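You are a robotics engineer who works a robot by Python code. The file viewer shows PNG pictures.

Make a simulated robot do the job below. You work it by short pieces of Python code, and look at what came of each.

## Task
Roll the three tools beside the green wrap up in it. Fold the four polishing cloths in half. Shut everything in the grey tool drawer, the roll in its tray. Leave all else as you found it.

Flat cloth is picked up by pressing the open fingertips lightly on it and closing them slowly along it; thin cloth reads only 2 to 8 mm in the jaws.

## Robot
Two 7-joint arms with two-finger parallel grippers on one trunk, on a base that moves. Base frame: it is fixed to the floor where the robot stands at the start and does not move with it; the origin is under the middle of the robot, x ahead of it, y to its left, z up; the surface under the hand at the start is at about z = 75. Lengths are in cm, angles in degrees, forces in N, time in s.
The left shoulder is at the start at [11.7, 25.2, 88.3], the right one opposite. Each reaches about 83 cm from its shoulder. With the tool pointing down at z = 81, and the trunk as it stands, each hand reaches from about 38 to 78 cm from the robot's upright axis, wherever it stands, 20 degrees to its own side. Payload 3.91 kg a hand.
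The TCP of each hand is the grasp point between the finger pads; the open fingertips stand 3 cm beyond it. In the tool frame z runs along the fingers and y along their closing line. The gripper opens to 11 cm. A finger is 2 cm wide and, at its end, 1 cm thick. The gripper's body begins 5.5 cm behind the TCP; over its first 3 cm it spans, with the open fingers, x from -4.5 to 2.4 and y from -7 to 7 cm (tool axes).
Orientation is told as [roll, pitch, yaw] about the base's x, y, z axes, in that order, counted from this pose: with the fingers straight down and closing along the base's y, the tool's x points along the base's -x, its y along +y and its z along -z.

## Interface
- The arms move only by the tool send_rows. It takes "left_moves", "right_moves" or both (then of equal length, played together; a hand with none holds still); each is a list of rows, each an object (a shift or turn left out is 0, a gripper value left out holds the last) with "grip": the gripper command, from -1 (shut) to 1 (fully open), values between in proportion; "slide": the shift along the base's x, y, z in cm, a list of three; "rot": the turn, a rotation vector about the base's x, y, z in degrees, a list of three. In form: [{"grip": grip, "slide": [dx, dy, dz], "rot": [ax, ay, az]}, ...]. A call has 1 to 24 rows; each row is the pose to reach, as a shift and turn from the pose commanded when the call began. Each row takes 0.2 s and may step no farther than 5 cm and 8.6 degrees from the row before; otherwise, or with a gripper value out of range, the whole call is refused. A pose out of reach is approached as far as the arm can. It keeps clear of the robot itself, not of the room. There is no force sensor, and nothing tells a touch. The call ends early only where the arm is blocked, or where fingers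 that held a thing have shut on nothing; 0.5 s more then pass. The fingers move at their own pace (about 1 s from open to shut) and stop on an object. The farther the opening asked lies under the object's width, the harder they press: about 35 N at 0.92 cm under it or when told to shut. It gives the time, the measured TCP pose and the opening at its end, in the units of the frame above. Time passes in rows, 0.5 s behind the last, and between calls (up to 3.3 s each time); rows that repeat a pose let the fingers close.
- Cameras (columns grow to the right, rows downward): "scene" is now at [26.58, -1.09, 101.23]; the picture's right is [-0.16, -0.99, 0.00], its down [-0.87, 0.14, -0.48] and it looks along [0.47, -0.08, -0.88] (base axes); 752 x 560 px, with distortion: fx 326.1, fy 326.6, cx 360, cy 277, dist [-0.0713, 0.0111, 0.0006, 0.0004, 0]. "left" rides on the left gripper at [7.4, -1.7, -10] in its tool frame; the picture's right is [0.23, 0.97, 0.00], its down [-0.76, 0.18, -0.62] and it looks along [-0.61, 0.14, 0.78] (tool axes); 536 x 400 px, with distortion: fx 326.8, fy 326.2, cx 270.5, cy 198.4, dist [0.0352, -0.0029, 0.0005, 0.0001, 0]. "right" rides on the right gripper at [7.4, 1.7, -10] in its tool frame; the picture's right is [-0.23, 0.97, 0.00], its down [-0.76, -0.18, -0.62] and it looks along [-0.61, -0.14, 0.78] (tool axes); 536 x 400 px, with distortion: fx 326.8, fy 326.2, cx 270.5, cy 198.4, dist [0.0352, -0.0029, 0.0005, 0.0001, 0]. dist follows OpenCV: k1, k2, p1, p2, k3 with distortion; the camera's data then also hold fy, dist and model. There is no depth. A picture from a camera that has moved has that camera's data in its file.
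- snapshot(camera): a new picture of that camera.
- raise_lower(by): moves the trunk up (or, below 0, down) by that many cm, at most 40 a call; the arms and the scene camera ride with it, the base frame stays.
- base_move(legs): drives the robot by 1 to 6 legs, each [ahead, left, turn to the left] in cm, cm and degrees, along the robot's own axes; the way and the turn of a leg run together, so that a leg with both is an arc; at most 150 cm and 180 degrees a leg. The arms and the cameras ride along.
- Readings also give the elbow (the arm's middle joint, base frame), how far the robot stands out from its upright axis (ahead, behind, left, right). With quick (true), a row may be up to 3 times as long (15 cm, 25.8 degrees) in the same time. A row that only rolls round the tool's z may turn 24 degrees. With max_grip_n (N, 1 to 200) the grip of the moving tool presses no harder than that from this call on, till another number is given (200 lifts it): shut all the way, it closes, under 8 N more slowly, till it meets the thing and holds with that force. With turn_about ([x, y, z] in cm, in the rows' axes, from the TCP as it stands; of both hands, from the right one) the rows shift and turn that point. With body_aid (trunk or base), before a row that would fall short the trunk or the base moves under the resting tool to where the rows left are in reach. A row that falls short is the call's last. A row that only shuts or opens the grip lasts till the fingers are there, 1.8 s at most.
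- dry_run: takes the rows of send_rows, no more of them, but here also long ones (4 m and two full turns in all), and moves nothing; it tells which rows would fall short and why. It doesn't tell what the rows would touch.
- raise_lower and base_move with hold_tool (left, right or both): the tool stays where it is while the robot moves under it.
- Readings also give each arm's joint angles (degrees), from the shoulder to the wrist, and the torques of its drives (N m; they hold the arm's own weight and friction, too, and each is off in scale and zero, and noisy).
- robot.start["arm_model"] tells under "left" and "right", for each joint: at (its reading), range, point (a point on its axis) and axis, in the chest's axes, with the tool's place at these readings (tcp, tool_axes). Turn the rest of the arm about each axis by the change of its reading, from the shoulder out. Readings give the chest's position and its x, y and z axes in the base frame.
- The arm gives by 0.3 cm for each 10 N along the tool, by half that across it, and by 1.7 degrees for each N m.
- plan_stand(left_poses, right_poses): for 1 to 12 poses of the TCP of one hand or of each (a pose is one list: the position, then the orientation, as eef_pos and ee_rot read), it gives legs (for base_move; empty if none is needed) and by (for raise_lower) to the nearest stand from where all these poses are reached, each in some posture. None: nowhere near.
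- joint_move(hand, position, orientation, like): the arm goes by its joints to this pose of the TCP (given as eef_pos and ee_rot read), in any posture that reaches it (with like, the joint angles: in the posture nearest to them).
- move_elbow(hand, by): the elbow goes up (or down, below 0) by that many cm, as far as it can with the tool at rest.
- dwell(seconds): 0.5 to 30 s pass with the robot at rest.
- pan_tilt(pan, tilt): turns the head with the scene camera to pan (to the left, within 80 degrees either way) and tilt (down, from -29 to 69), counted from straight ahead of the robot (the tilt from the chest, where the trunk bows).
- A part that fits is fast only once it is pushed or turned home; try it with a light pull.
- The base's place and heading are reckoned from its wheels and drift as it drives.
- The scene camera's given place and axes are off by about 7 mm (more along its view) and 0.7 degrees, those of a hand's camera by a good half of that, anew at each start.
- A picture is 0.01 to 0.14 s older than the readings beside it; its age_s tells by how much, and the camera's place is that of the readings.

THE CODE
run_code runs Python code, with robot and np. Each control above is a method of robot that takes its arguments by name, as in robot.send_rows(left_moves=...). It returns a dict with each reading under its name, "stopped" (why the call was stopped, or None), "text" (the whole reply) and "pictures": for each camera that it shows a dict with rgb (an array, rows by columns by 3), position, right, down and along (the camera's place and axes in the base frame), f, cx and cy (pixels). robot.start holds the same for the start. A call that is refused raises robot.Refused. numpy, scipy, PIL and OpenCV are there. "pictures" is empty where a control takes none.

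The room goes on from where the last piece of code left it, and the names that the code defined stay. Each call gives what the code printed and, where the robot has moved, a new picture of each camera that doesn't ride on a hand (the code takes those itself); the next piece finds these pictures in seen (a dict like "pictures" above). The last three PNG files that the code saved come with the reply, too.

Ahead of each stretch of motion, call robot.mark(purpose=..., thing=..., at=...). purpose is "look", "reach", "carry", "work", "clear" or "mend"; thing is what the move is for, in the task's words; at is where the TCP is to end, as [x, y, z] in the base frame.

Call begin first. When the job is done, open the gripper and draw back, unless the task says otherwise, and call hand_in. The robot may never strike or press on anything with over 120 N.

Request:
begin()

```text
The code runs in /workdir/runs/start0.
time: 0.0
left_eef_pos: [44.28, 24.6, 85.78]
left_ee_rot: [-0.1, 0.1, 0.0]
left_width: 11.0
left_joint angles: [155.5, 56.3, -85.8, 121.6, 114.0, -102.8, 68.5]
left_joint torques: [13.24, -2.36, 7.36, -0.45, 0.01, -0.07, 0.08]
left_elbow: [30.9, 51.19, 96.8]
right_eef_pos: [48.43, -7.64, 84.49]
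right_ee_rot: [0.4, 0.0, 0.1]
right_width: 11.0
right_joint angles: [151.3, 26.5, -85.9, 105.9, -69.9, 96.8, -98.7]
right_joint torques: [14.46, -0.97, 11.33, -1.23, 0.26, -0.04, 0.18]
right_elbow: [41.02, -37.3, 98.7]
trunk travel left (down, up): [-14.7, 36.7]
robot x, y, heading: [-0.38, -0.12, -0.0]
stands out: [53.0, 32.0, 58.0, 43.0]
chest position: [10.22, -0.0, 89.59]
chest axes: [[0.7414, 0.0, -0.6711], [0.0, 1.0, 0.0], [0.6711, 0.0, 0.7414]]
head pan, tilt: [-9.1, 61.6]
at 0 s; pictures: scene
```

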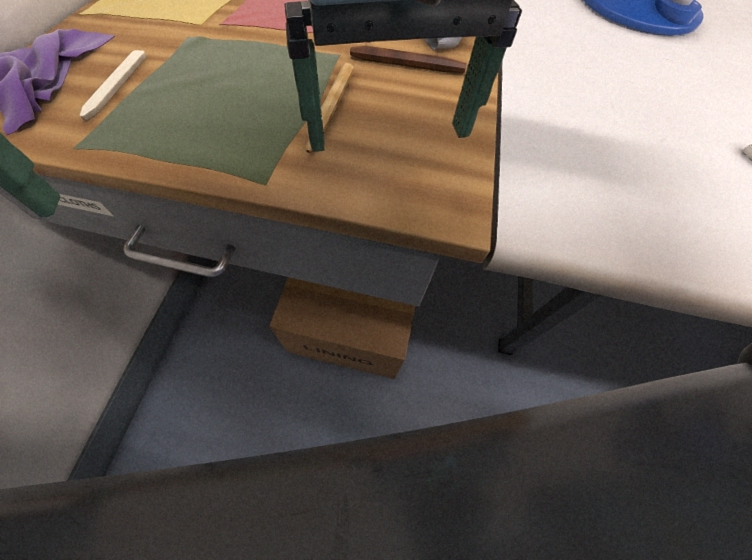

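```python
import numpy as np, cv2, json
from PIL import Image
s=robot.start
for k,v in s.items():
    if k not in('pictures',): print(k, v)
print({k:(v if k!='rgb' else v.shape) for k,v in s['pictures']['scene'].items()})
def save(p,name,scale=1):
    im=Image.fromarray(p['rgb'] if isinstance(p,dict) else p)
    if scale!=1: im=im.resize((int(im.width*scale),int(im.height*scale)),Image.LANCZOS)
    im.save(name)
L=robot.snapshot(camera='left'); R=robot.snapshot(camera='right')
print(L['text'])
save(L['pictures']['left'],'l.png',1.5); save(R['pictures']['right'],'r.png',1.5); save(s['pictures']['scene'],'s.png',2)
```

```text
stopped None
text time: 0.0
left_eef_pos: [44.28, 24.6, 85.78]
left_ee_rot: [-0.1, 0.1, 0.0]
left_width: 11.0
left_joint angles: [155.5, 56.3, -85.8, 121.6, 114.0, -102.8, 68.5]
left_joint torques: [13.24, -2.36, 7.36, -0.45, 0.01, -0.07, 0.08]
left_elbow: [30.9, 51.19, 96.8]
right_eef_pos: [48.43, -7.64, 84.49]
right_ee_rot: [0.4, 0.0, 0.1]
right_width: 11.0
right_joint angles: [151.3, 26.5, -85.9, 105.9, -69.9, 96.8, -98.7]
right_joint torques: [14.46, -0.97, 11.33, -1.23, 0.26, -0.04, 0.18]
right_elbow: [41.02, -37.3, 98.7]
trunk travel left (down, up): [-14.7, 36.7]
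robot x, y, heading: [-0.38, -0.12, -0.0]
stands out: [53.0, 32.0, 58.0, 43.0]
chest position: [10.22, -0.0, 89.59]
chest axes: [[0.7414, 0.0, -0.6711], [0.0, 1.0, 0.0], [0.6711, 0.0, 0.7414]]
head pan, tilt: [-9.1, 61.6]
time 0.0
left_eef_pos [44.28, 24.6, 85.78]
left_ee_rot [-0.1, 0.1, 0.0]
left_width 11.0
left_joint angles [155.5, 56.3, -85.8, 121.6, 114.0, -102.8, 68.5]
left_joint torques [13.24, -2.36, 7.36, -0.45, 0.01, -0.07, 0.08]
left_elbow [30.9, 51.19, 96.8]
right_eef_pos [48.43, -7.64, 84.49]
right_ee_rot [0.4, 0.0, 0.1]
right_width 11.0
right_joint angles [151.3, 26.5, -85.9, 105.9, -69.9, 96.8, -98.7]
right_joint torques [14.46, -0.97, 11.33, -1.23, 0.26, -0.04, 0.18]
right_elbow [41.02, -37.3, 98.7]
trunk travel left (down, up) [-14.7, 36.7]
robot x, y, heading [-0.38, -0.12, -0.0]
stands out [53.0, 32.0, 58.0, 43.0]
chest position [10.22, -0.0, 89.59]
chest axes [[0.7414, 0.0, -0.6711], [0.0, 1.0, 0.0], [0.6711, 0.0, 0.7414]]
head pan, tilt [-9.1, 61.6]
arm_model {'left': {'at': [155.53, 56.27, -85.81, 121.55, 113.99, -102.78, 68.55], 'range': [[-66.0, 170.0], [-23.0, 147.0], [-147.0, 147.0], [2.0, 144.0], [-164.0, 164.0], [-115.0, 115.0], [-172.0, 172.0]], 'point': [[2.0, 18.2, 0.0], [2.0, 25.2, 0.0], [4.3, 33.5, 5.05], [10.49, 51.22, 19.18], [12.65, 43.56, 25.68], [15.06, 24.61, 34.13], [18.75, 24.6, 30.05]], 'axis': [[0.0, -1.0, 0.0], [-0.9102, 0.0, 0.4142], [-0.23, -0.8317, -0.5054], [0.9329, -0.0406, -0.3577], [-0.1157, 0.9071, -0.4046], [-0.6909, -0.3662, -0.6234], [-0.6704, 0.0016, 0.742]], 'slides': [False, False, False, False, False, False, False], 'tcp': [27.8, 24.58, 20.03], 'tool_axes': [[-0.742, -0.0005, -0.6704], [0.0007, 1.0, -0.0015], [0.6704, -0.0016, -0.742]]}, 'right': {'at': [151.29, 26.46, -85.93, 105.89, -69.9, 96.77, -98.75], 'range':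 [[-66.0, 170.0], [-23.0, 147.0], [-147.0, 147.0], [2.0, 144.0], [-164.0, 164.0], [-115.0, 115.0], [-172.0, 172.0]], 'point': [[2.0, -18.2, 0.0], [2.0, -25.2, 0.0], [6.29, -29.65, 7.84], [16.77, -37.35, 27.4], [18.4, -28.26, 31.91], [18.98, -7.77, 35.93], [22.68, -7.73, 31.86]], 'axis': [[0.0, -1.0, 0.0], [0.8771, 0.0, -0.4804], [0.4301, -0.4456, 0.7852], [-0.89, -0.0635, 0.4515], [0.0277, 0.9809, 0.1926], [-0.7332, 0.1509, -0.663], [0.6714, 0.0065, -0.7411]], 'slides': [False, False, False, False, False, False, False], 'tcp': [31.74, -7.65, 21.85], 'tool_axes': [[-0.7411, -0.0012, -0.6714], [-0.0052, 1.0, 0.004], [0.6714, 0.0065, -0.7411]]}}
{'position': array([ 26.58,  -1.09, 101.23]), 'right': array([-0.1588, -0.9873,  0.    ]), 'down': array([-0.8685,  0.1397, -0.4755]), 'along': array([ 0.4695, -0.0755, -0.8797]), 'f': 326.1, 'cx': 360.0, 'cy': 277.0, 'fy': 326.6, 'dist': array([-0.0713,  0.0111,  0.0006,  0.0004,  0.    ]), 'model': 'radial', 'age_s': 0.121, 'rgb': (560, 752, 3)}
taken
at 0 s; pictures: l.png, r.png, s.png
```

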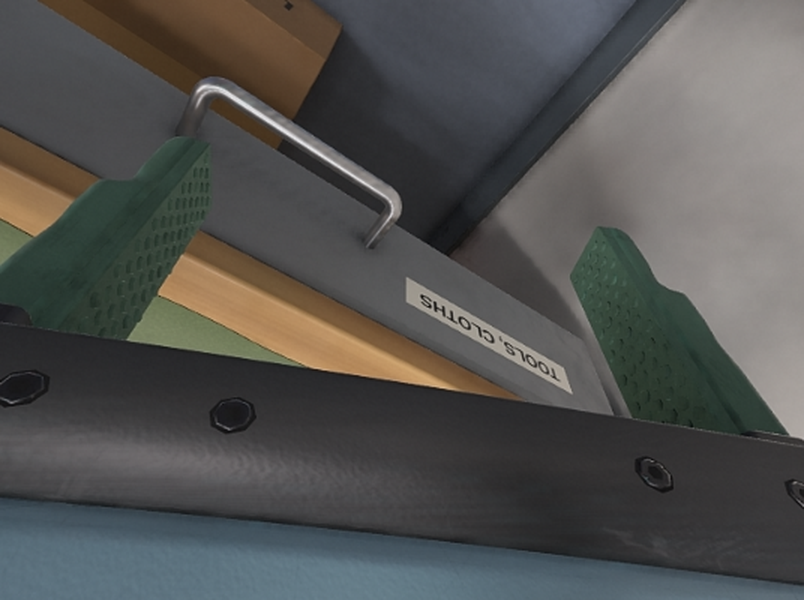

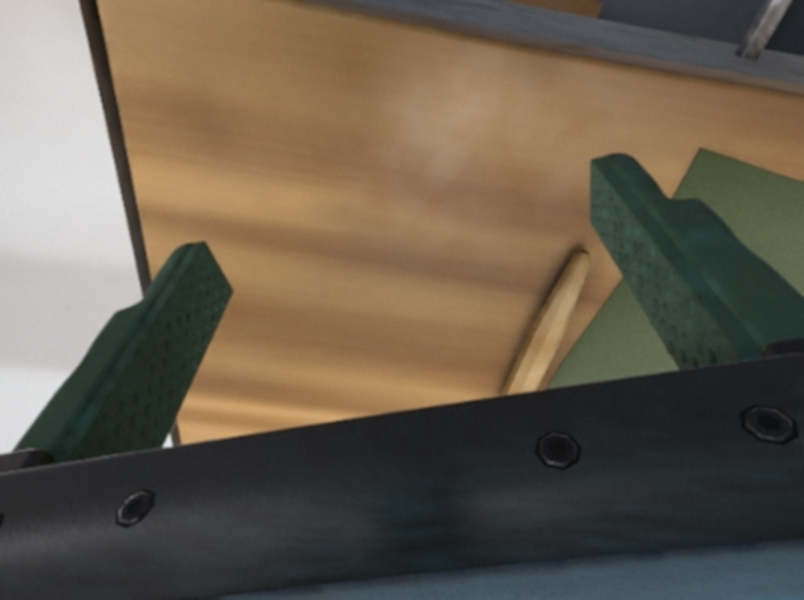

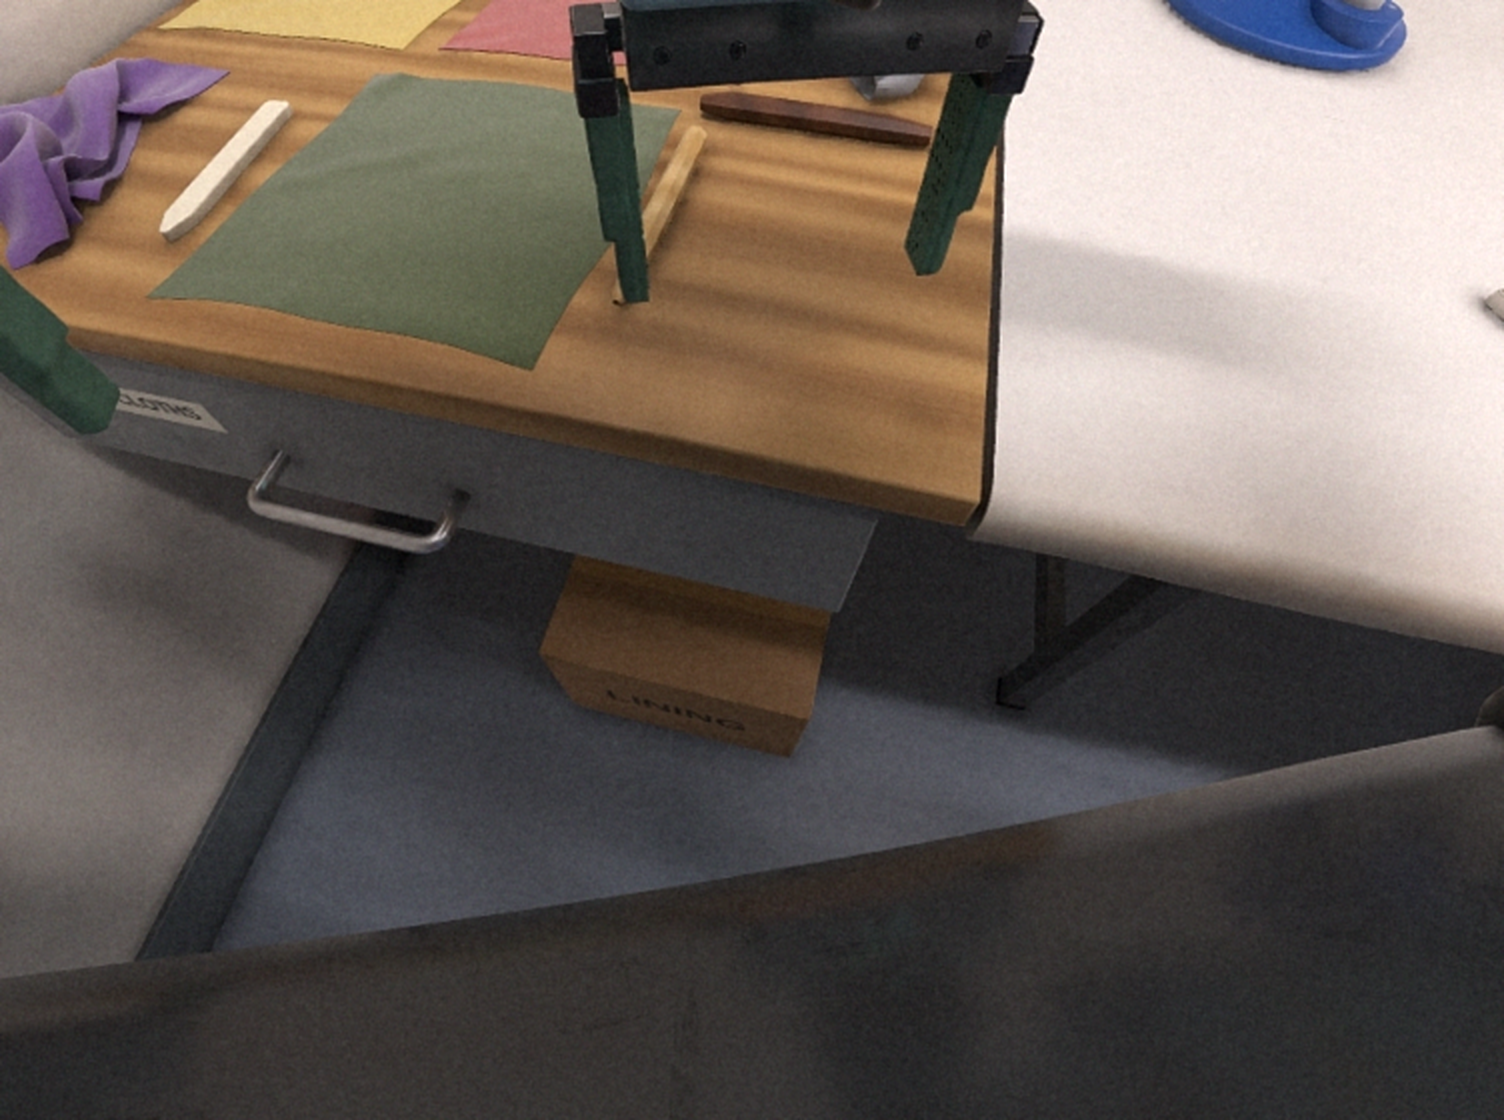

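```python
robot.mark(purpose="look",thing="the bench with wrap, tools and cloths",at=[48.4,-7.6,84.5])
r=robot.pan_tilt(pan=8,tilt=35)
print(r['text'])
p=robot.snapshot(camera='scene')['pictures']['scene']
print({k:v for k,v in p.items() if k!='rgb'})
save(p,'s.png',2)
P0=s['pictures']['scene']; P1=p
```

```text
time: 1.3
left_eef_pos: [44.28, 24.6, 85.78]
left_ee_rot: [-0.1, 0.1, 0.0]
left_width: 11.0
left_joint angles: [155.5, 56.3, -85.8, 121.6, 114.0, -102.8, 68.5]
left_joint torques: [12.98, -2.56, 7.58, -0.65, 0.05, -0.04, 0.13]
left_elbow: [30.9, 51.19, 96.8]
right_eef_pos: [48.43, -7.63, 84.49]
right_ee_rot: [0.4, 0.0, 0.1]
right_width: 11.0
right_joint angles: [151.3, 26.5, -85.9, 105.9, -69.9, 96.8, -98.7]
right_joint torques: [14.28, -1.09, 11.21, -1.04, 0.29, 0.02, 0.19]
right_elbow: [41.02, -37.3, 98.7]
trunk travel left (down, up): [-14.7, 36.7]
robot x, y, heading: [-0.38, -0.12, -0.0]
stands out: [53.0, 32.0, 58.0, 43.0]
chest position: [10.22, -0.0, 89.59]
chest axes: [[0.7414, 0.0, -0.6711], [0.0, 1.0, 0.0], [0.6711, 0.0, 0.7414]]
head pan, tilt: [8.0, 35.0]
{'position': array([ 29.18,   1.32, 105.1 ]), 'right': array([ 0.139 , -0.9903,  0.    ]), 'down': array([-0.5683, -0.0798, -0.819 ]), 'along': array([ 0.811 ,  0.1139, -0.5738]), 'f': 326.1, 'cx': 360.0, 'cy': 277.0, 'fy': 326.6, 'dist': array([-0.0713,  0.0111,  0.0006,  0.0004,  0.    ]), 'model': 'radial', 'age_s': 0.135}
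at 1 s; pictures: scene, s.png
```

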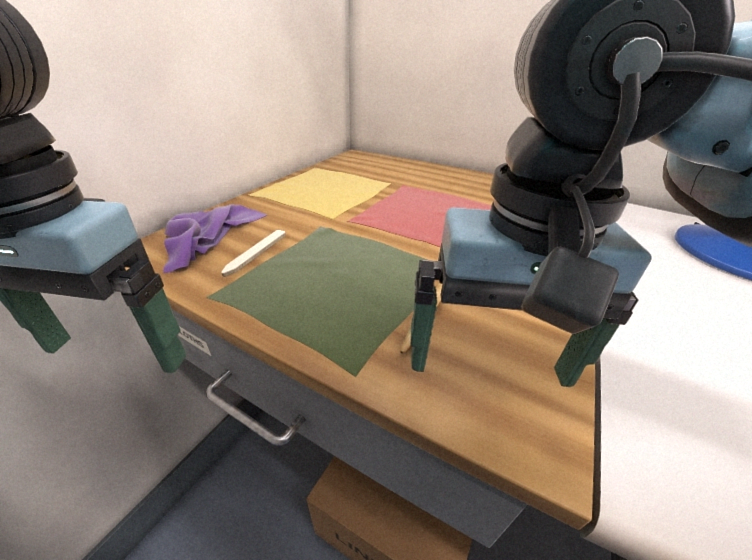

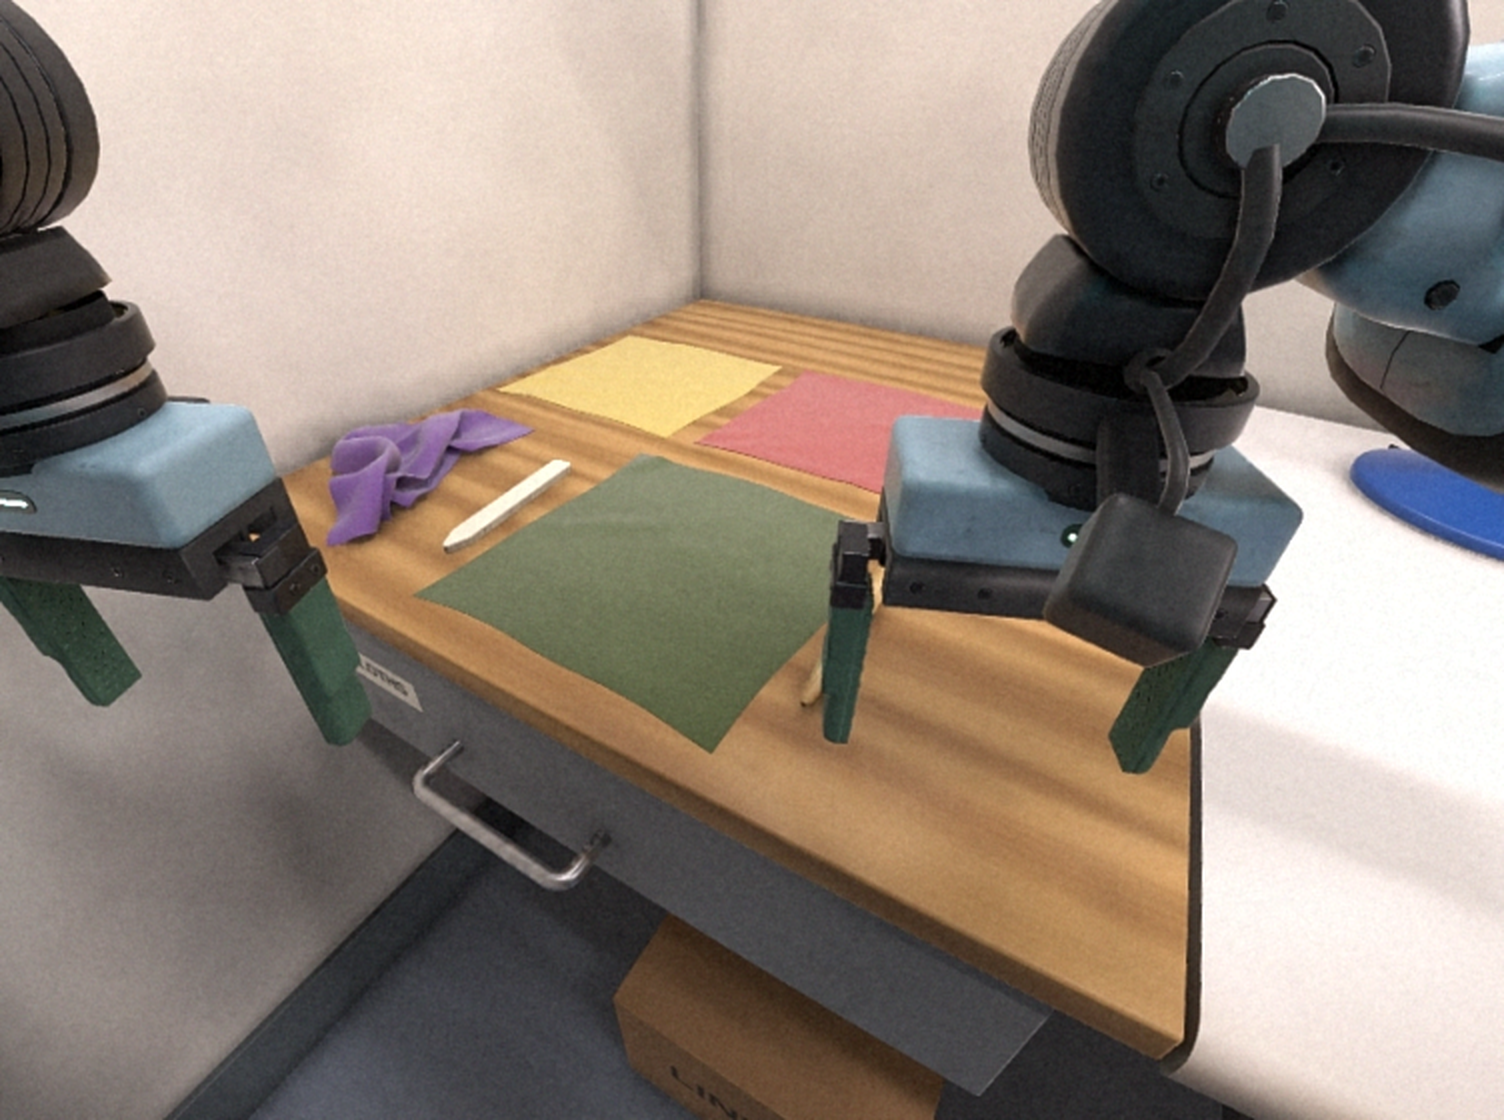

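```python
def K_(p): return np.array([[p['f'],0,p['cx']],[0,p.get('fy',p['f']),p['cy']],[0,0,1.]])
def Rm(p): return np.array([p['right'],p['down'],p['along']],float)
def proj(p,X):
    X=np.asarray(X,float).reshape(-1,3)
    C=(X-p['position'])@Rm(p).T
    z=C[:,2]; x=C[:,0]/z; y=C[:,1]/z
    k1,k2,p1,p2,k3=p['dist']; r2=x*x+y*y
    f=1+k1*r2+k2*r2*r2+k3*r2**3
    xd=x*f+2*p1*x*y+p2*(r2+2*x*x); yd=y*f+p1*(r2+2*y*y)+2*p2*x*y
    uv=np.stack([p['f']*xd+p['cx'],p.get('fy',p['f'])*yd+p['cy']],1)
    uv[(z<=0.1)|(r2>4)]=-1e4
    return uv
def ray(p,uv):
    uv=np.asarray(uv,float).reshape(-1,1,2)
    n=cv2.undistortPointsIter(uv,K_(p),np.array(p['dist'],float),None,None,(cv2.TERM_CRITERIA_COUNT|cv2.TERM_CRITERIA_EPS,50,1e-9)).reshape(-1,2)
    d=np.c_[n,np.ones(len(n))]@Rm(p)
    return d/np.linalg.norm(d,axis=1,keepdims=True)
def onz(p,uv,z=75):
    d=ray(p,uv); t=(z-p['position'][2])/d[:,2]
    return p['position']+d*t[:,None]
def tri(obs):
    A=np.zeros((3,3));b=np.zeros(3)
    for p,uv in obs:
        d=ray(p,uv)[0]; M=np.eye(3)-np.outer(d,d); A+=M; b+=M@p['position']
    X=np.linalg.solve(A,b)
    return X,[np.round(proj(p,X)[0]-np.array(uv),1) for p,uv in obs]
def ortho(p,xr=(30,130),yr=(-50,60),z=75,sc=10,grid=10,name=None):
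    xs=np.arange(xr[1],xr[0],-1/sc); ys=np.arange(yr[1],yr[0],-1/sc)
    YY,XX=np.meshgrid(ys,xs)
    uv=proj(p,np.stack([XX.ravel(),YY.ravel(),np.full(XX.size,z)],1)).reshape(XX.shape+(2,)).astype(np.float32)
    im=cv2.remap(p['rgb'],uv[...,0],uv[...,1],cv2.INTER_CUBIC).copy()
    if grid:
        ov=im.copy()
        for x in np.arange(np.ceil(xr[0]/grid)*grid,xr[1],grid):
            v=int(round((xr[1]-x)*sc)); cv2.line(ov,(0,v),(im.shape[1],v),(0,255,255),1)
        for y in np.arange(np.ceil(yr[0]/grid)*grid,yr[1],grid):
            u=int(round((yr[1]-y)*sc)); cv2.line(ov,(u,0),(u,im.shape[0]),(0,255,255),1)
        im=cv2.addWeighted(im,0.65,ov,0.35,0)
        for x in np.arange(np.ceil(xr[0]/grid)*grid,xr[1],grid):
            v=int(round((xr[1]-x)*sc)); cv2.putText(im,'%g'%x,(2,v-2),0,0.45,(255,255,0),1)
        for y in np.arange(np.ceil(yr[0]/grid)*grid,yr[1],grid):
            u=int(round((yr[1]-y)*sc)); cv2.putText(im,'%g'%y,(u+2,12),0,0.45,(255,255,0),1)
    if name: Image.fromarray(im).save(name)
    return im
ortho(P0,name='a.png',xr=(20,130),yr=(-50,70),sc=8);ortho(P1,name='b.png',xr=(20,130),yr=(-50,70),sc=8)
print(tri([(P0,(75,148.5)),(P1,(207,297))]))
print(tri([(P0,(266,184)),(P1,(356,376))]))
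```

```text
(array([60.50336411, 26.53582886, 77.67351474]), [array([-3.1,  1.4]), array([ 2.7, -0.6])])
(array([49.72191953,  4.3658107 , 78.66776447]), [array([-2.3,  1.4]), array([ 2.4, -0.8])])
at 1 s; pictures: a.png, b.png
```

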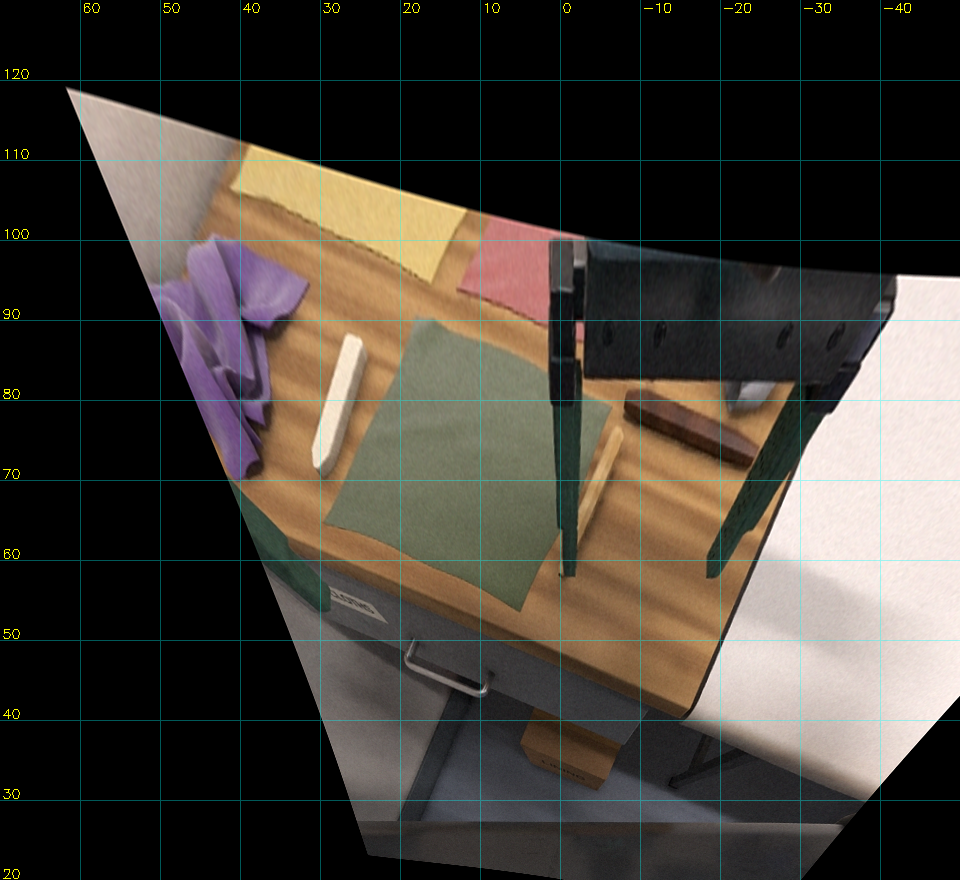

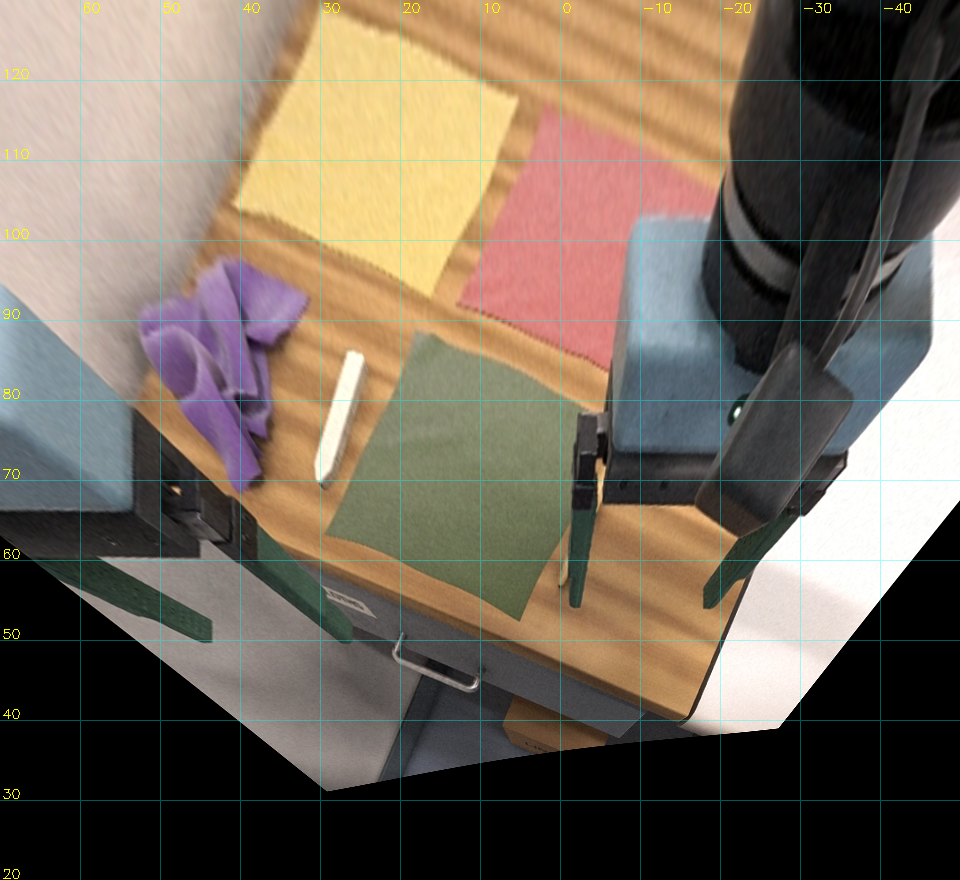

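```python
robot.mark(purpose="look",thing="the fourth polishing cloth",at=[48.4,-7.6,84.5])
r=robot.pan_tilt(pan=-50,tilt=35)
P2=robot.snapshot(camera='scene')['pictures']['scene']
save(P2,'s.png',2)
```

```text
at 3 s; pictures: scene, s.png
```

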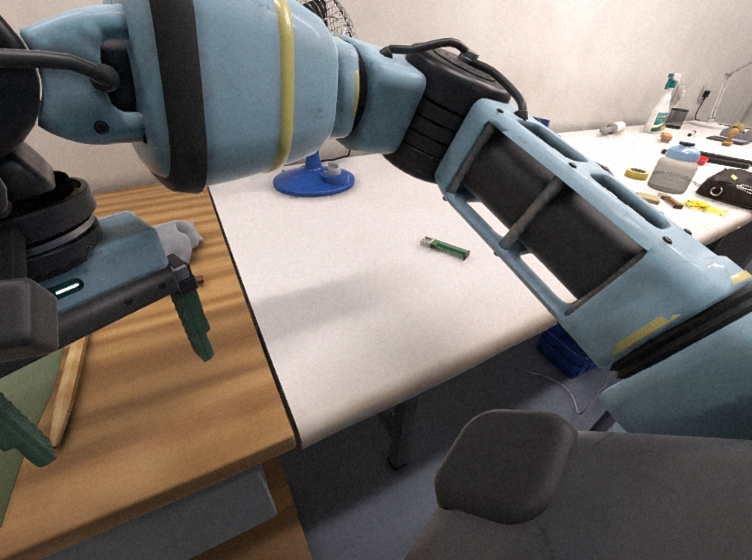

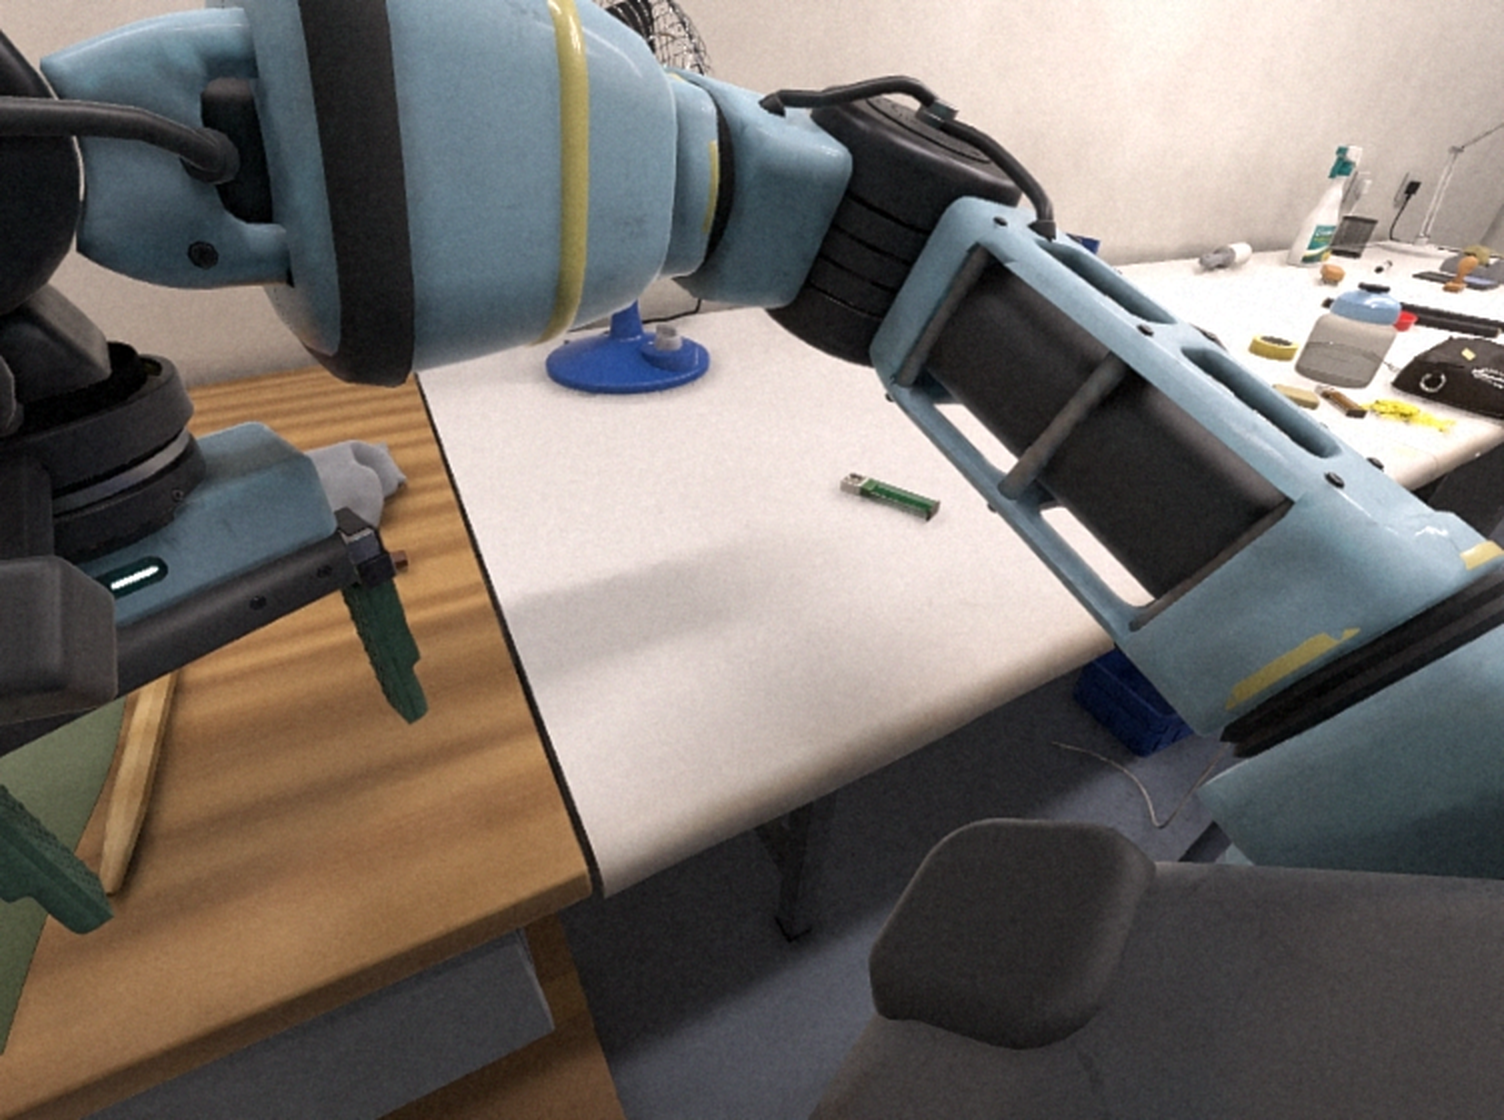

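```python
PL=L['pictures']['left']; PR=R['pictures']['right']
np.set_printoptions(precision=2,suppress=True,linewidth=150)
print('wrap NR',tri([(P0,(266,184)),(P1,(356,376)),(PR,(700/1.5,148/1.5))]))
print('stick tip',tri([(P0,(309,152)),(P1,(403,353)),(P2,(55,446)),(PR,(584/1.5,250/1.5))]))
print('handle L root',tri([(P0,(141,228)),(P1,(228.5,373)),(PL,(370/1.5,245/1.5))]))
print('handle L corner',tri([(P0,(128,250)),(P1,(210,392)),(PL,(394/1.5,203/1.5))]))
print('handle R corner',tri([(P0,(217,271)),(P1,(281,441)),(PL,(207/1.5,86/1.5))]))
print('handle R root',tri([(P0,(230.5,248.5)),(P1,(299,419)),(PR,(748/1.5,52/1.5))]))
print('drawer BR',tri([(P0,(419,305)),(P1,(490,547)),(P2,(276,514))]))
print('bench front edge',onz(P0,[(40,162),(200,194),(350,222),(490,250)]),onz(P1,[(180,304),(400,424),(590,522)]),onz(P2,[(295,435),(100,503)]))
print('right edge',onz(P2,[(295,435),(208,186)]))
print('left edge',onz(P1,[(142,238),(250,190),(351,149),(490,172)]))
print('box',onz(P0,[(396,377),(288,352)],0), 'skirting',onz(P0,[(105,475),(200,280)],0),'leg',onz(P0,[(505,353)],0),onz(P2,[(396,469)],0))
```

```text
wrap NR (array([51.57,  4.44, 76.03]), [array([3.2, 6.7]), array([4.2, 0.9]), array([15.8,  8.9])])
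stick tip (array([54.2 , -0.4 , 77.74]), [array([2.4, 2.9]), array([ 3.9, -0.3]), array([5.2, 3.7]), array([15.5,  8.9])])
handle L root (array([56.53, 24.47, 66.52]), [array([-2.3,  5.2]), array([1. , 1.1]), array([-3.3,  6.9])])
handle L corner (array([52.72, 25.31, 67.  ]), [array([-2.8,  5.8]), array([0.7, 1.2]), array([-4.4,  8. ])])
handle R corner (array([47.96, 13.5 , 66.62]), [array([-2.3,  5.4]), array([1.1, 0.2]), array([-3.4,  7.1])])
handle R root (array([52.46, 12.25, 64.39]), [array([1.6, 5.6]), array([5. , 0.4]), array([12.3,  5.6])])
drawer BR (array([ 42.15, -11.52,  61.61]), [array([0.2, 1.3]), array([ 1.6, -4.1]), array([-0.1,  3.1])])
bench front edge [[ 62.96  33.38  75.  ]
 [ 53.47  12.23  75.  ]
 [ 46.96  -3.34  75.  ]
 [ 41.51 -16.25  75.  ]] [[ 61.23  32.52  75.  ]
 [ 47.24  -0.13  75.  ]
 [ 40.38 -15.77  75.  ]] [[ 41.26 -15.89  75.  ]
 [ 49.01  -0.83  75.  ]]
right edge [[ 41.26 -15.89  75.  ]
 [113.83 -46.78  75.  ]]
left edge [[ 79.21  52.85  75.  ]
 [107.48  41.82  75.  ]
 [153.98  22.26  75.  ]
 [133.05 -24.52  75.  ]]
box [[ 44.74 -15.11   0.  ]
 [ 57.68  16.95   0.  ]] skirting [[29.94 70.66  0.  ]
 [88.51 46.88  0.  ]] leg [[ 46.19 -50.98   0.  ]] [[ 47.24 -50.11   0.  ]]
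at 3 s; pictures: none, as the robot has not moved
```

```python
TH=np.radians(-23.0)
U=np.array([np.cos(TH),np.sin(TH),0]); V=np.array([-np.sin(TH),np.cos(TH),0]); Z=np.array([0,0,1.])
def W(u,v,z): return u*U+v*V+z*Z
def B(X): X=np.asarray(X,float); return np.stack([X@U,X@V,X@Z],-1)
for nm,lp,rp in [('wrap',[list(W(50,46,78))+[0,0,-23]],[list(W(50,30,78))+[0,0,-23]]),
   ('yellow mid',[list(W(93,71,78))+[0,0,-113]],[list(W(93,55,78))+[0,0,67]]),
   ('red mid',[list(W(93,45,78))+[0,0,-113]],[list(W(93,25,78))+[0,0,67]]),
   ('red mid2',[list(W(93,45,78))+[0,0,67]],[list(W(93,25,78))+[0,0,-113]])]:
    try:
        r=robot.plan_stand(left_poses=lp,right_poses=rp); print(nm,r['text'] if r else r)
    except Exception as e: print(nm,e)
r=robot.dry_run(left_moves=[{'slide':[10,0,0]},{'slide':[30,0,0]},{'slide':[50,0,0]}]); print(r)
```

```text
wrap legs: [[7.5, 0.0, 0.0]]
by: 0.0
yellow mid legs: None
by: None
red mid legs: None
by: None
red mid2 legs: None
by: None
{'stopped': None, 'text': 'left hand would fall short: row 2, 3 (row 2: the arm is stretched; short by 0.5 cm and 0.0 degrees; no clear posture reaches the last pose from here; it does with the base 30.0 cm ahead and 0.0 to the left; with body_aid the robot looks for a place from which the rows are in reach)', 'left hand would fall short': 'row 2, 3 (row 2: the arm is stretched; short by 0.5 cm and 0.0 degrees; no clear posture reaches the last pose from here; it does with the base 30.0 cm ahead and 0.0 to the left; with body_aid the robot looks for a place from which the rows are in reach)', 'pictures': {}}
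at 3 s; pictures: scene
```

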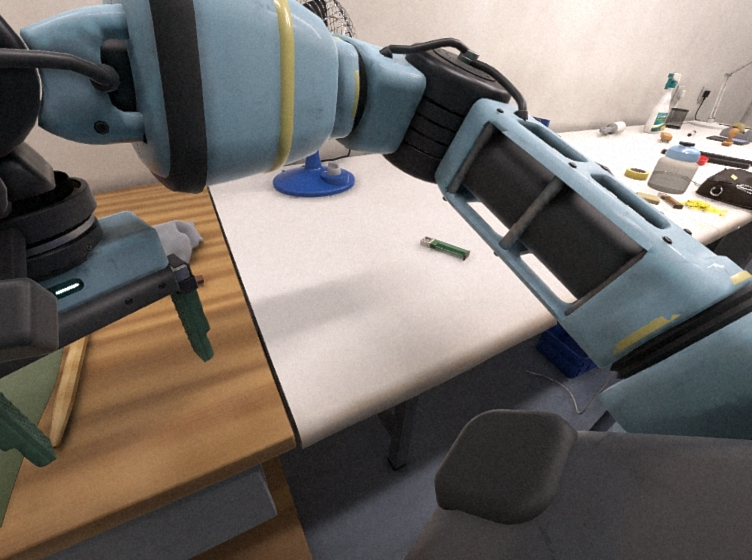

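```python
robot.mark(purpose="look",thing="the bench with wrap, tools and cloths",at=[48.4,-7.6,84.5])
r=robot.raise_lower(by=22,hold_tool='both')
print(r['text'])
r=robot.pan_tilt(pan=8,tilt=48)
def snap(c='scene'):
    r=robot.snapshot(camera=c); return r['pictures'][c]
P3=snap(); print({k:v for k,v in P3.items() if k!='rgb'})
save(P3,'s.png',2)
```

```text
time: 6.8
left_eef_pos: [44.27, 24.61, 85.74]
left_ee_rot: [-0.3, 0.2, 0.3]
left_width: 11.0
left_joint angles: [123.8, 54.5, -104.7, 119.2, 86.7, -78.7, 64.9]
left_joint torques: [14.35, -0.03, 8.42, 2.17, -0.02, -0.03, 0.13]
left_elbow: [28.79, 50.6, 110.8]
right_eef_pos: [48.42, -7.62, 84.43]
right_ee_rot: [0.4, 0.1, 0.3]
right_width: 11.0
right_joint angles: [122.0, 24.1, -104.2, 101.0, -90.3, 76.3, -103.7]
right_joint torques: [16.3, -1.09, 11.83, 1.2, 0.26, 0.06, 0.19]
right_elbow: [38.59, -36.11, 110.59]
trunk travel left (down, up): [-36.7, 14.7]
robot x, y, heading: [-0.38, -0.12, -0.0]
stands out: [53.0, 30.0, 58.0, 42.0]
chest position: [5.34, -0.01, 111.05]
chest axes: [[0.8685, 0.0, -0.4958], [0.0, 1.0, 0.0], [0.4958, 0.0, 0.8685]]
head pan, tilt: [-50.1, 35.0]
{'position': array([ 21.08,   1.18, 126.36]), 'right': array([ 0.14, -0.99,  0.  ]), 'down': array([-0.74, -0.1 , -0.67]), 'along': array([ 0.66,  0.09, -0.74]), 'f': 326.1, 'cx': 360.0, 'cy': 277.0, 'fy': 326.6, 'dist': array([-0.07,  0.01,  0.  ,  0.  ,  0.  ]), 'model': 'radial', 'age_s': 0.111}
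at 8 s; pictures: scene, s.png
```

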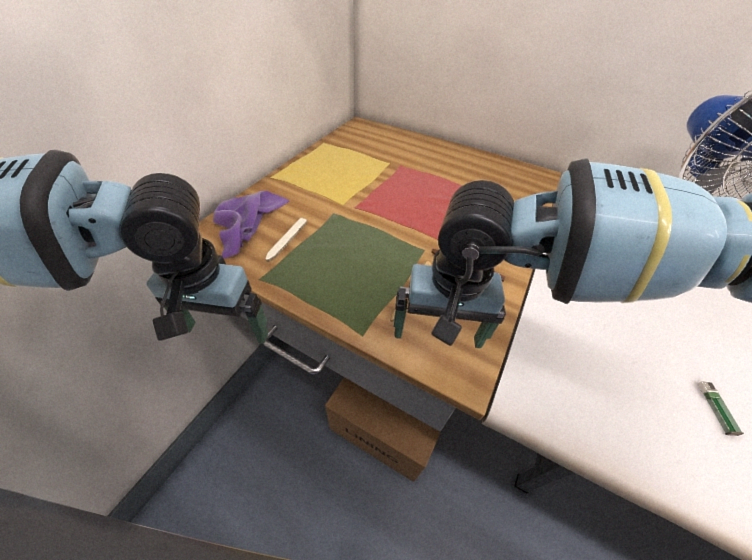

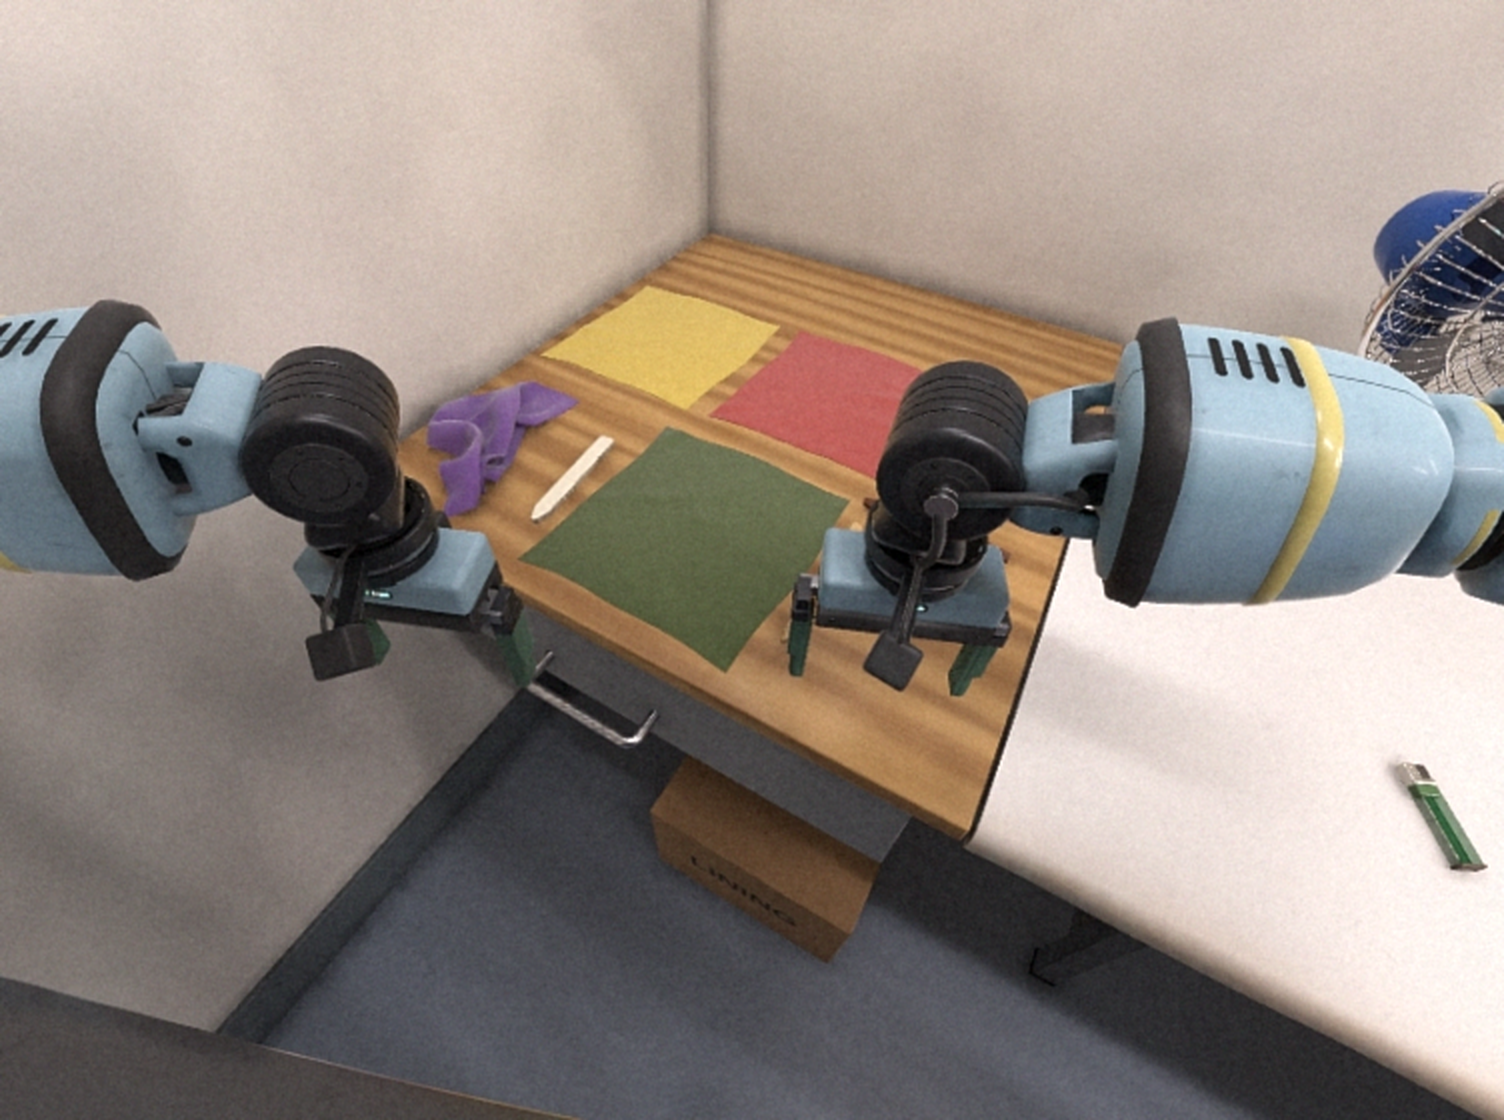

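```python
def zoom(p,cx,cy,h=20,sc=10,pts=None,gamma=1.0):
    im=p['rgb'] if isinstance(p,dict) else p
    cx=int(round(cx));cy=int(round(cy))
    pad=cv2.copyMakeBorder(im,h+200,h+200,h+200,h+200,cv2.BORDER_CONSTANT)
    c=pad[cy+200:cy+200+2*h+1,cx+200:cx+200+2*h+1]
    c=cv2.resize(c,None,fx=sc,fy=sc,interpolation=cv2.INTER_CUBIC)
    if gamma!=1: c=(255*(c/255.)**gamma).astype(np.uint8)
    c=c.copy()
    st=5 if h<=25 else (10 if h<=60 else 20)
    for x in range(cx-h,cx+h+1):
        if x%st==0:
            X=int((x-cx+h+0.5)*sc); cv2.line(c,(X,0),(X,6),(255,255,0),1)
            if x%(2*st)==0: cv2.putText(c,str(x),(X-12,17),0,0.38,(255,255,0),1)
    for y in range(cy-h,cy+h+1):
        if y%st==0:
            Y=int((y-cy+h+0.5)*sc); cv2.line(c,(0,Y),(6,Y),(255,255,0),1)
            if y%(2*st)==0: cv2.putText(c,str(y),(7,Y+4),0,0.38,(255,255,0),1)
    if pts is not None:
        for q in np.reshape(pts,(-1,2)):
            X=int((q[0]-cx+h+0.5)*sc);Y=int((q[1]-cy+h+0.5)*sc)
            cv2.drawMarker(c,(X,Y),(255,0,0),cv2.MARKER_CROSS,9,1)
    return c
def sheet(ims,n=5,name='z.png'):
    h=max(i.shape[0] for i in ims);w=max(i.shape[1] for i in ims)
    rows=(len(ims)+n-1)//n
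    o=np.zeros((rows*(h+4),n*(w+4),3),np.uint8)
    for k,i in enumerate(ims): o[(k//n)*(h+4):(k//n)*(h+4)+i.shape[0],(k%n)*(w+4):(k%n)*(w+4)+i.shape[1]]=i
    Image.fromarray(o).save(name)
obs={'wNR':[(P0,(266,184)),(P1,(356,376)),(P3,(363,335)),(PR,(467,99))],
'wNL':[(P0,(75,148.5)),(P1,(207,297)),(P3,(260,279))],
'wFR':[(P0,(340,54)),(P3,(425.5,249))],
'yNL':[(P0,(79,13.5)),(P1,(249,194.5)),(P3,(270,178))],
'yNR':[(P0,(201,24)),(P1,(333,218)),(P3,(343,204.5))],
'yFR':[(P1,(391,183)),(P3,(390,162.5))],
'rNL':[(P0,(220,24)),(P1,(347,220)),(P3,(355,207.5))],
'pC':[(P0,(114,35.5)),(P1,(267,214.5)),(P3,(289,200.5))],
'stick':[(P0,(309,152)),(P1,(403,353)),(P2,(55,446)),(PR,(389,167))],
'dBR':[(P0,(419,305)),(P1,(490,547)),(P2,(276,514)),(P3,(440,431))],
'box':[(P0,(396,377)),(P3,(415,480))],
'corner':[(P1,(351,149)),(P3,(355,117))],
}
sheet([zoom(p,*uv,h=12,sc=9,pts=uv) for k in obs for p,uv in obs[k]],n=7)
```

```text
at 8 s; pictures: z.png
```

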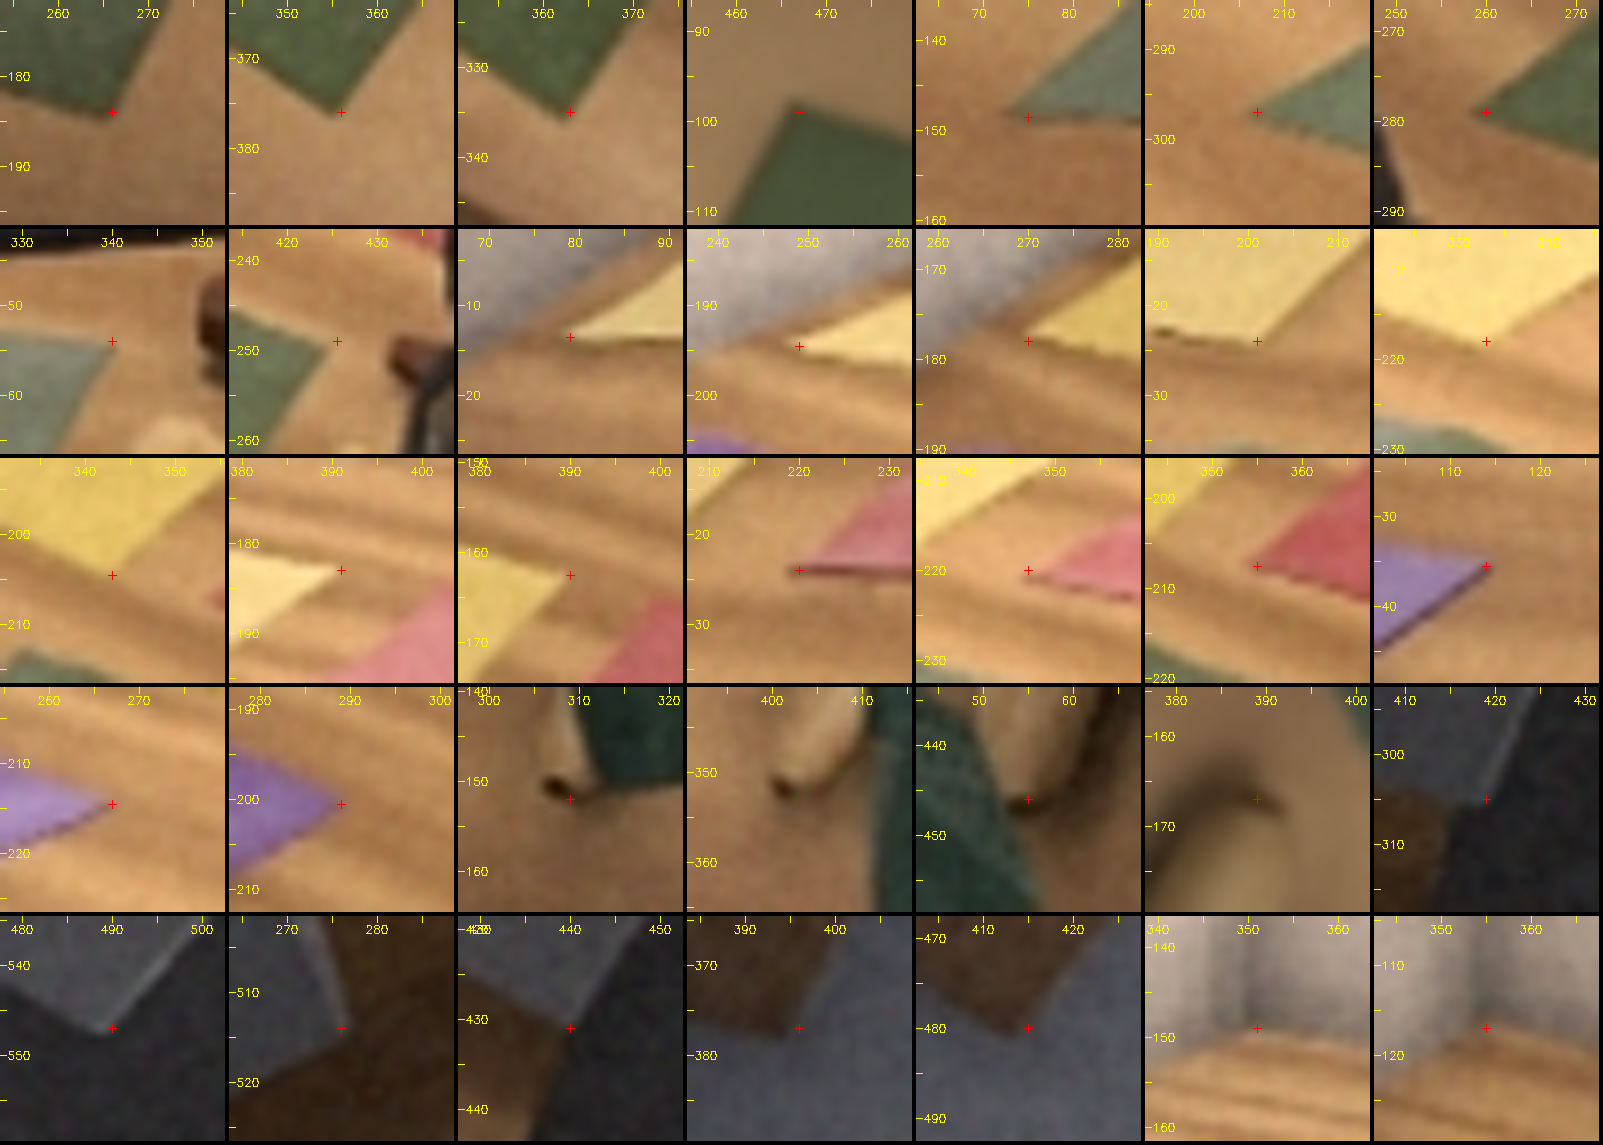

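```python
from scipy.spatial.transform import Rotation as Rot
R0=np.array([[-1,0,0],[0,1,0],[0,0,-1.]]).T
def Rtool(rpy): return Rot.from_euler('xyz',rpy,degrees=True).as_matrix()@R0
def tipcorners(pos,rpy,w,side):
    Rt=Rtool(rpy)
    return np.array([np.array(pos)+Rt@np.array([x,side*(w/2+t),3.0]) for x in(-1,1) for t in(0,1)])
lp,lr=s['left_eef_pos'],s['left_ee_rot']; rp,rr=s['right_eef_pos'],s['right_ee_rot']
ims=[]
for p,pos,ro,sd in [(P0,rp,rr,1),(P0,rp,rr,-1),(P0,lp,lr,-1),(P1,rp,rr,1),(P1,rp,rr,-1),(P1,lp,lr,-1),(P1,lp,lr,1),(P2,rp,rr,1),(P2,rp,rr,-1),(P3,rp,rr,1),(P3,rp,rr,-1),(P3,lp,lr,-1),(PR,rp,rr,1),(PR,rp,rr,-1),(PL,lp,lr,1),(PL,lp,lr,-1)]:
    q=proj(p,tipcorners(pos,ro,11,sd)); c=q.mean(0)
    ims.append(zoom(p,*c,h=28,sc=6,pts=q,gamma=0.6))
sheet(ims,n=4)
```

```text
at 8 s; pictures: z.png
```

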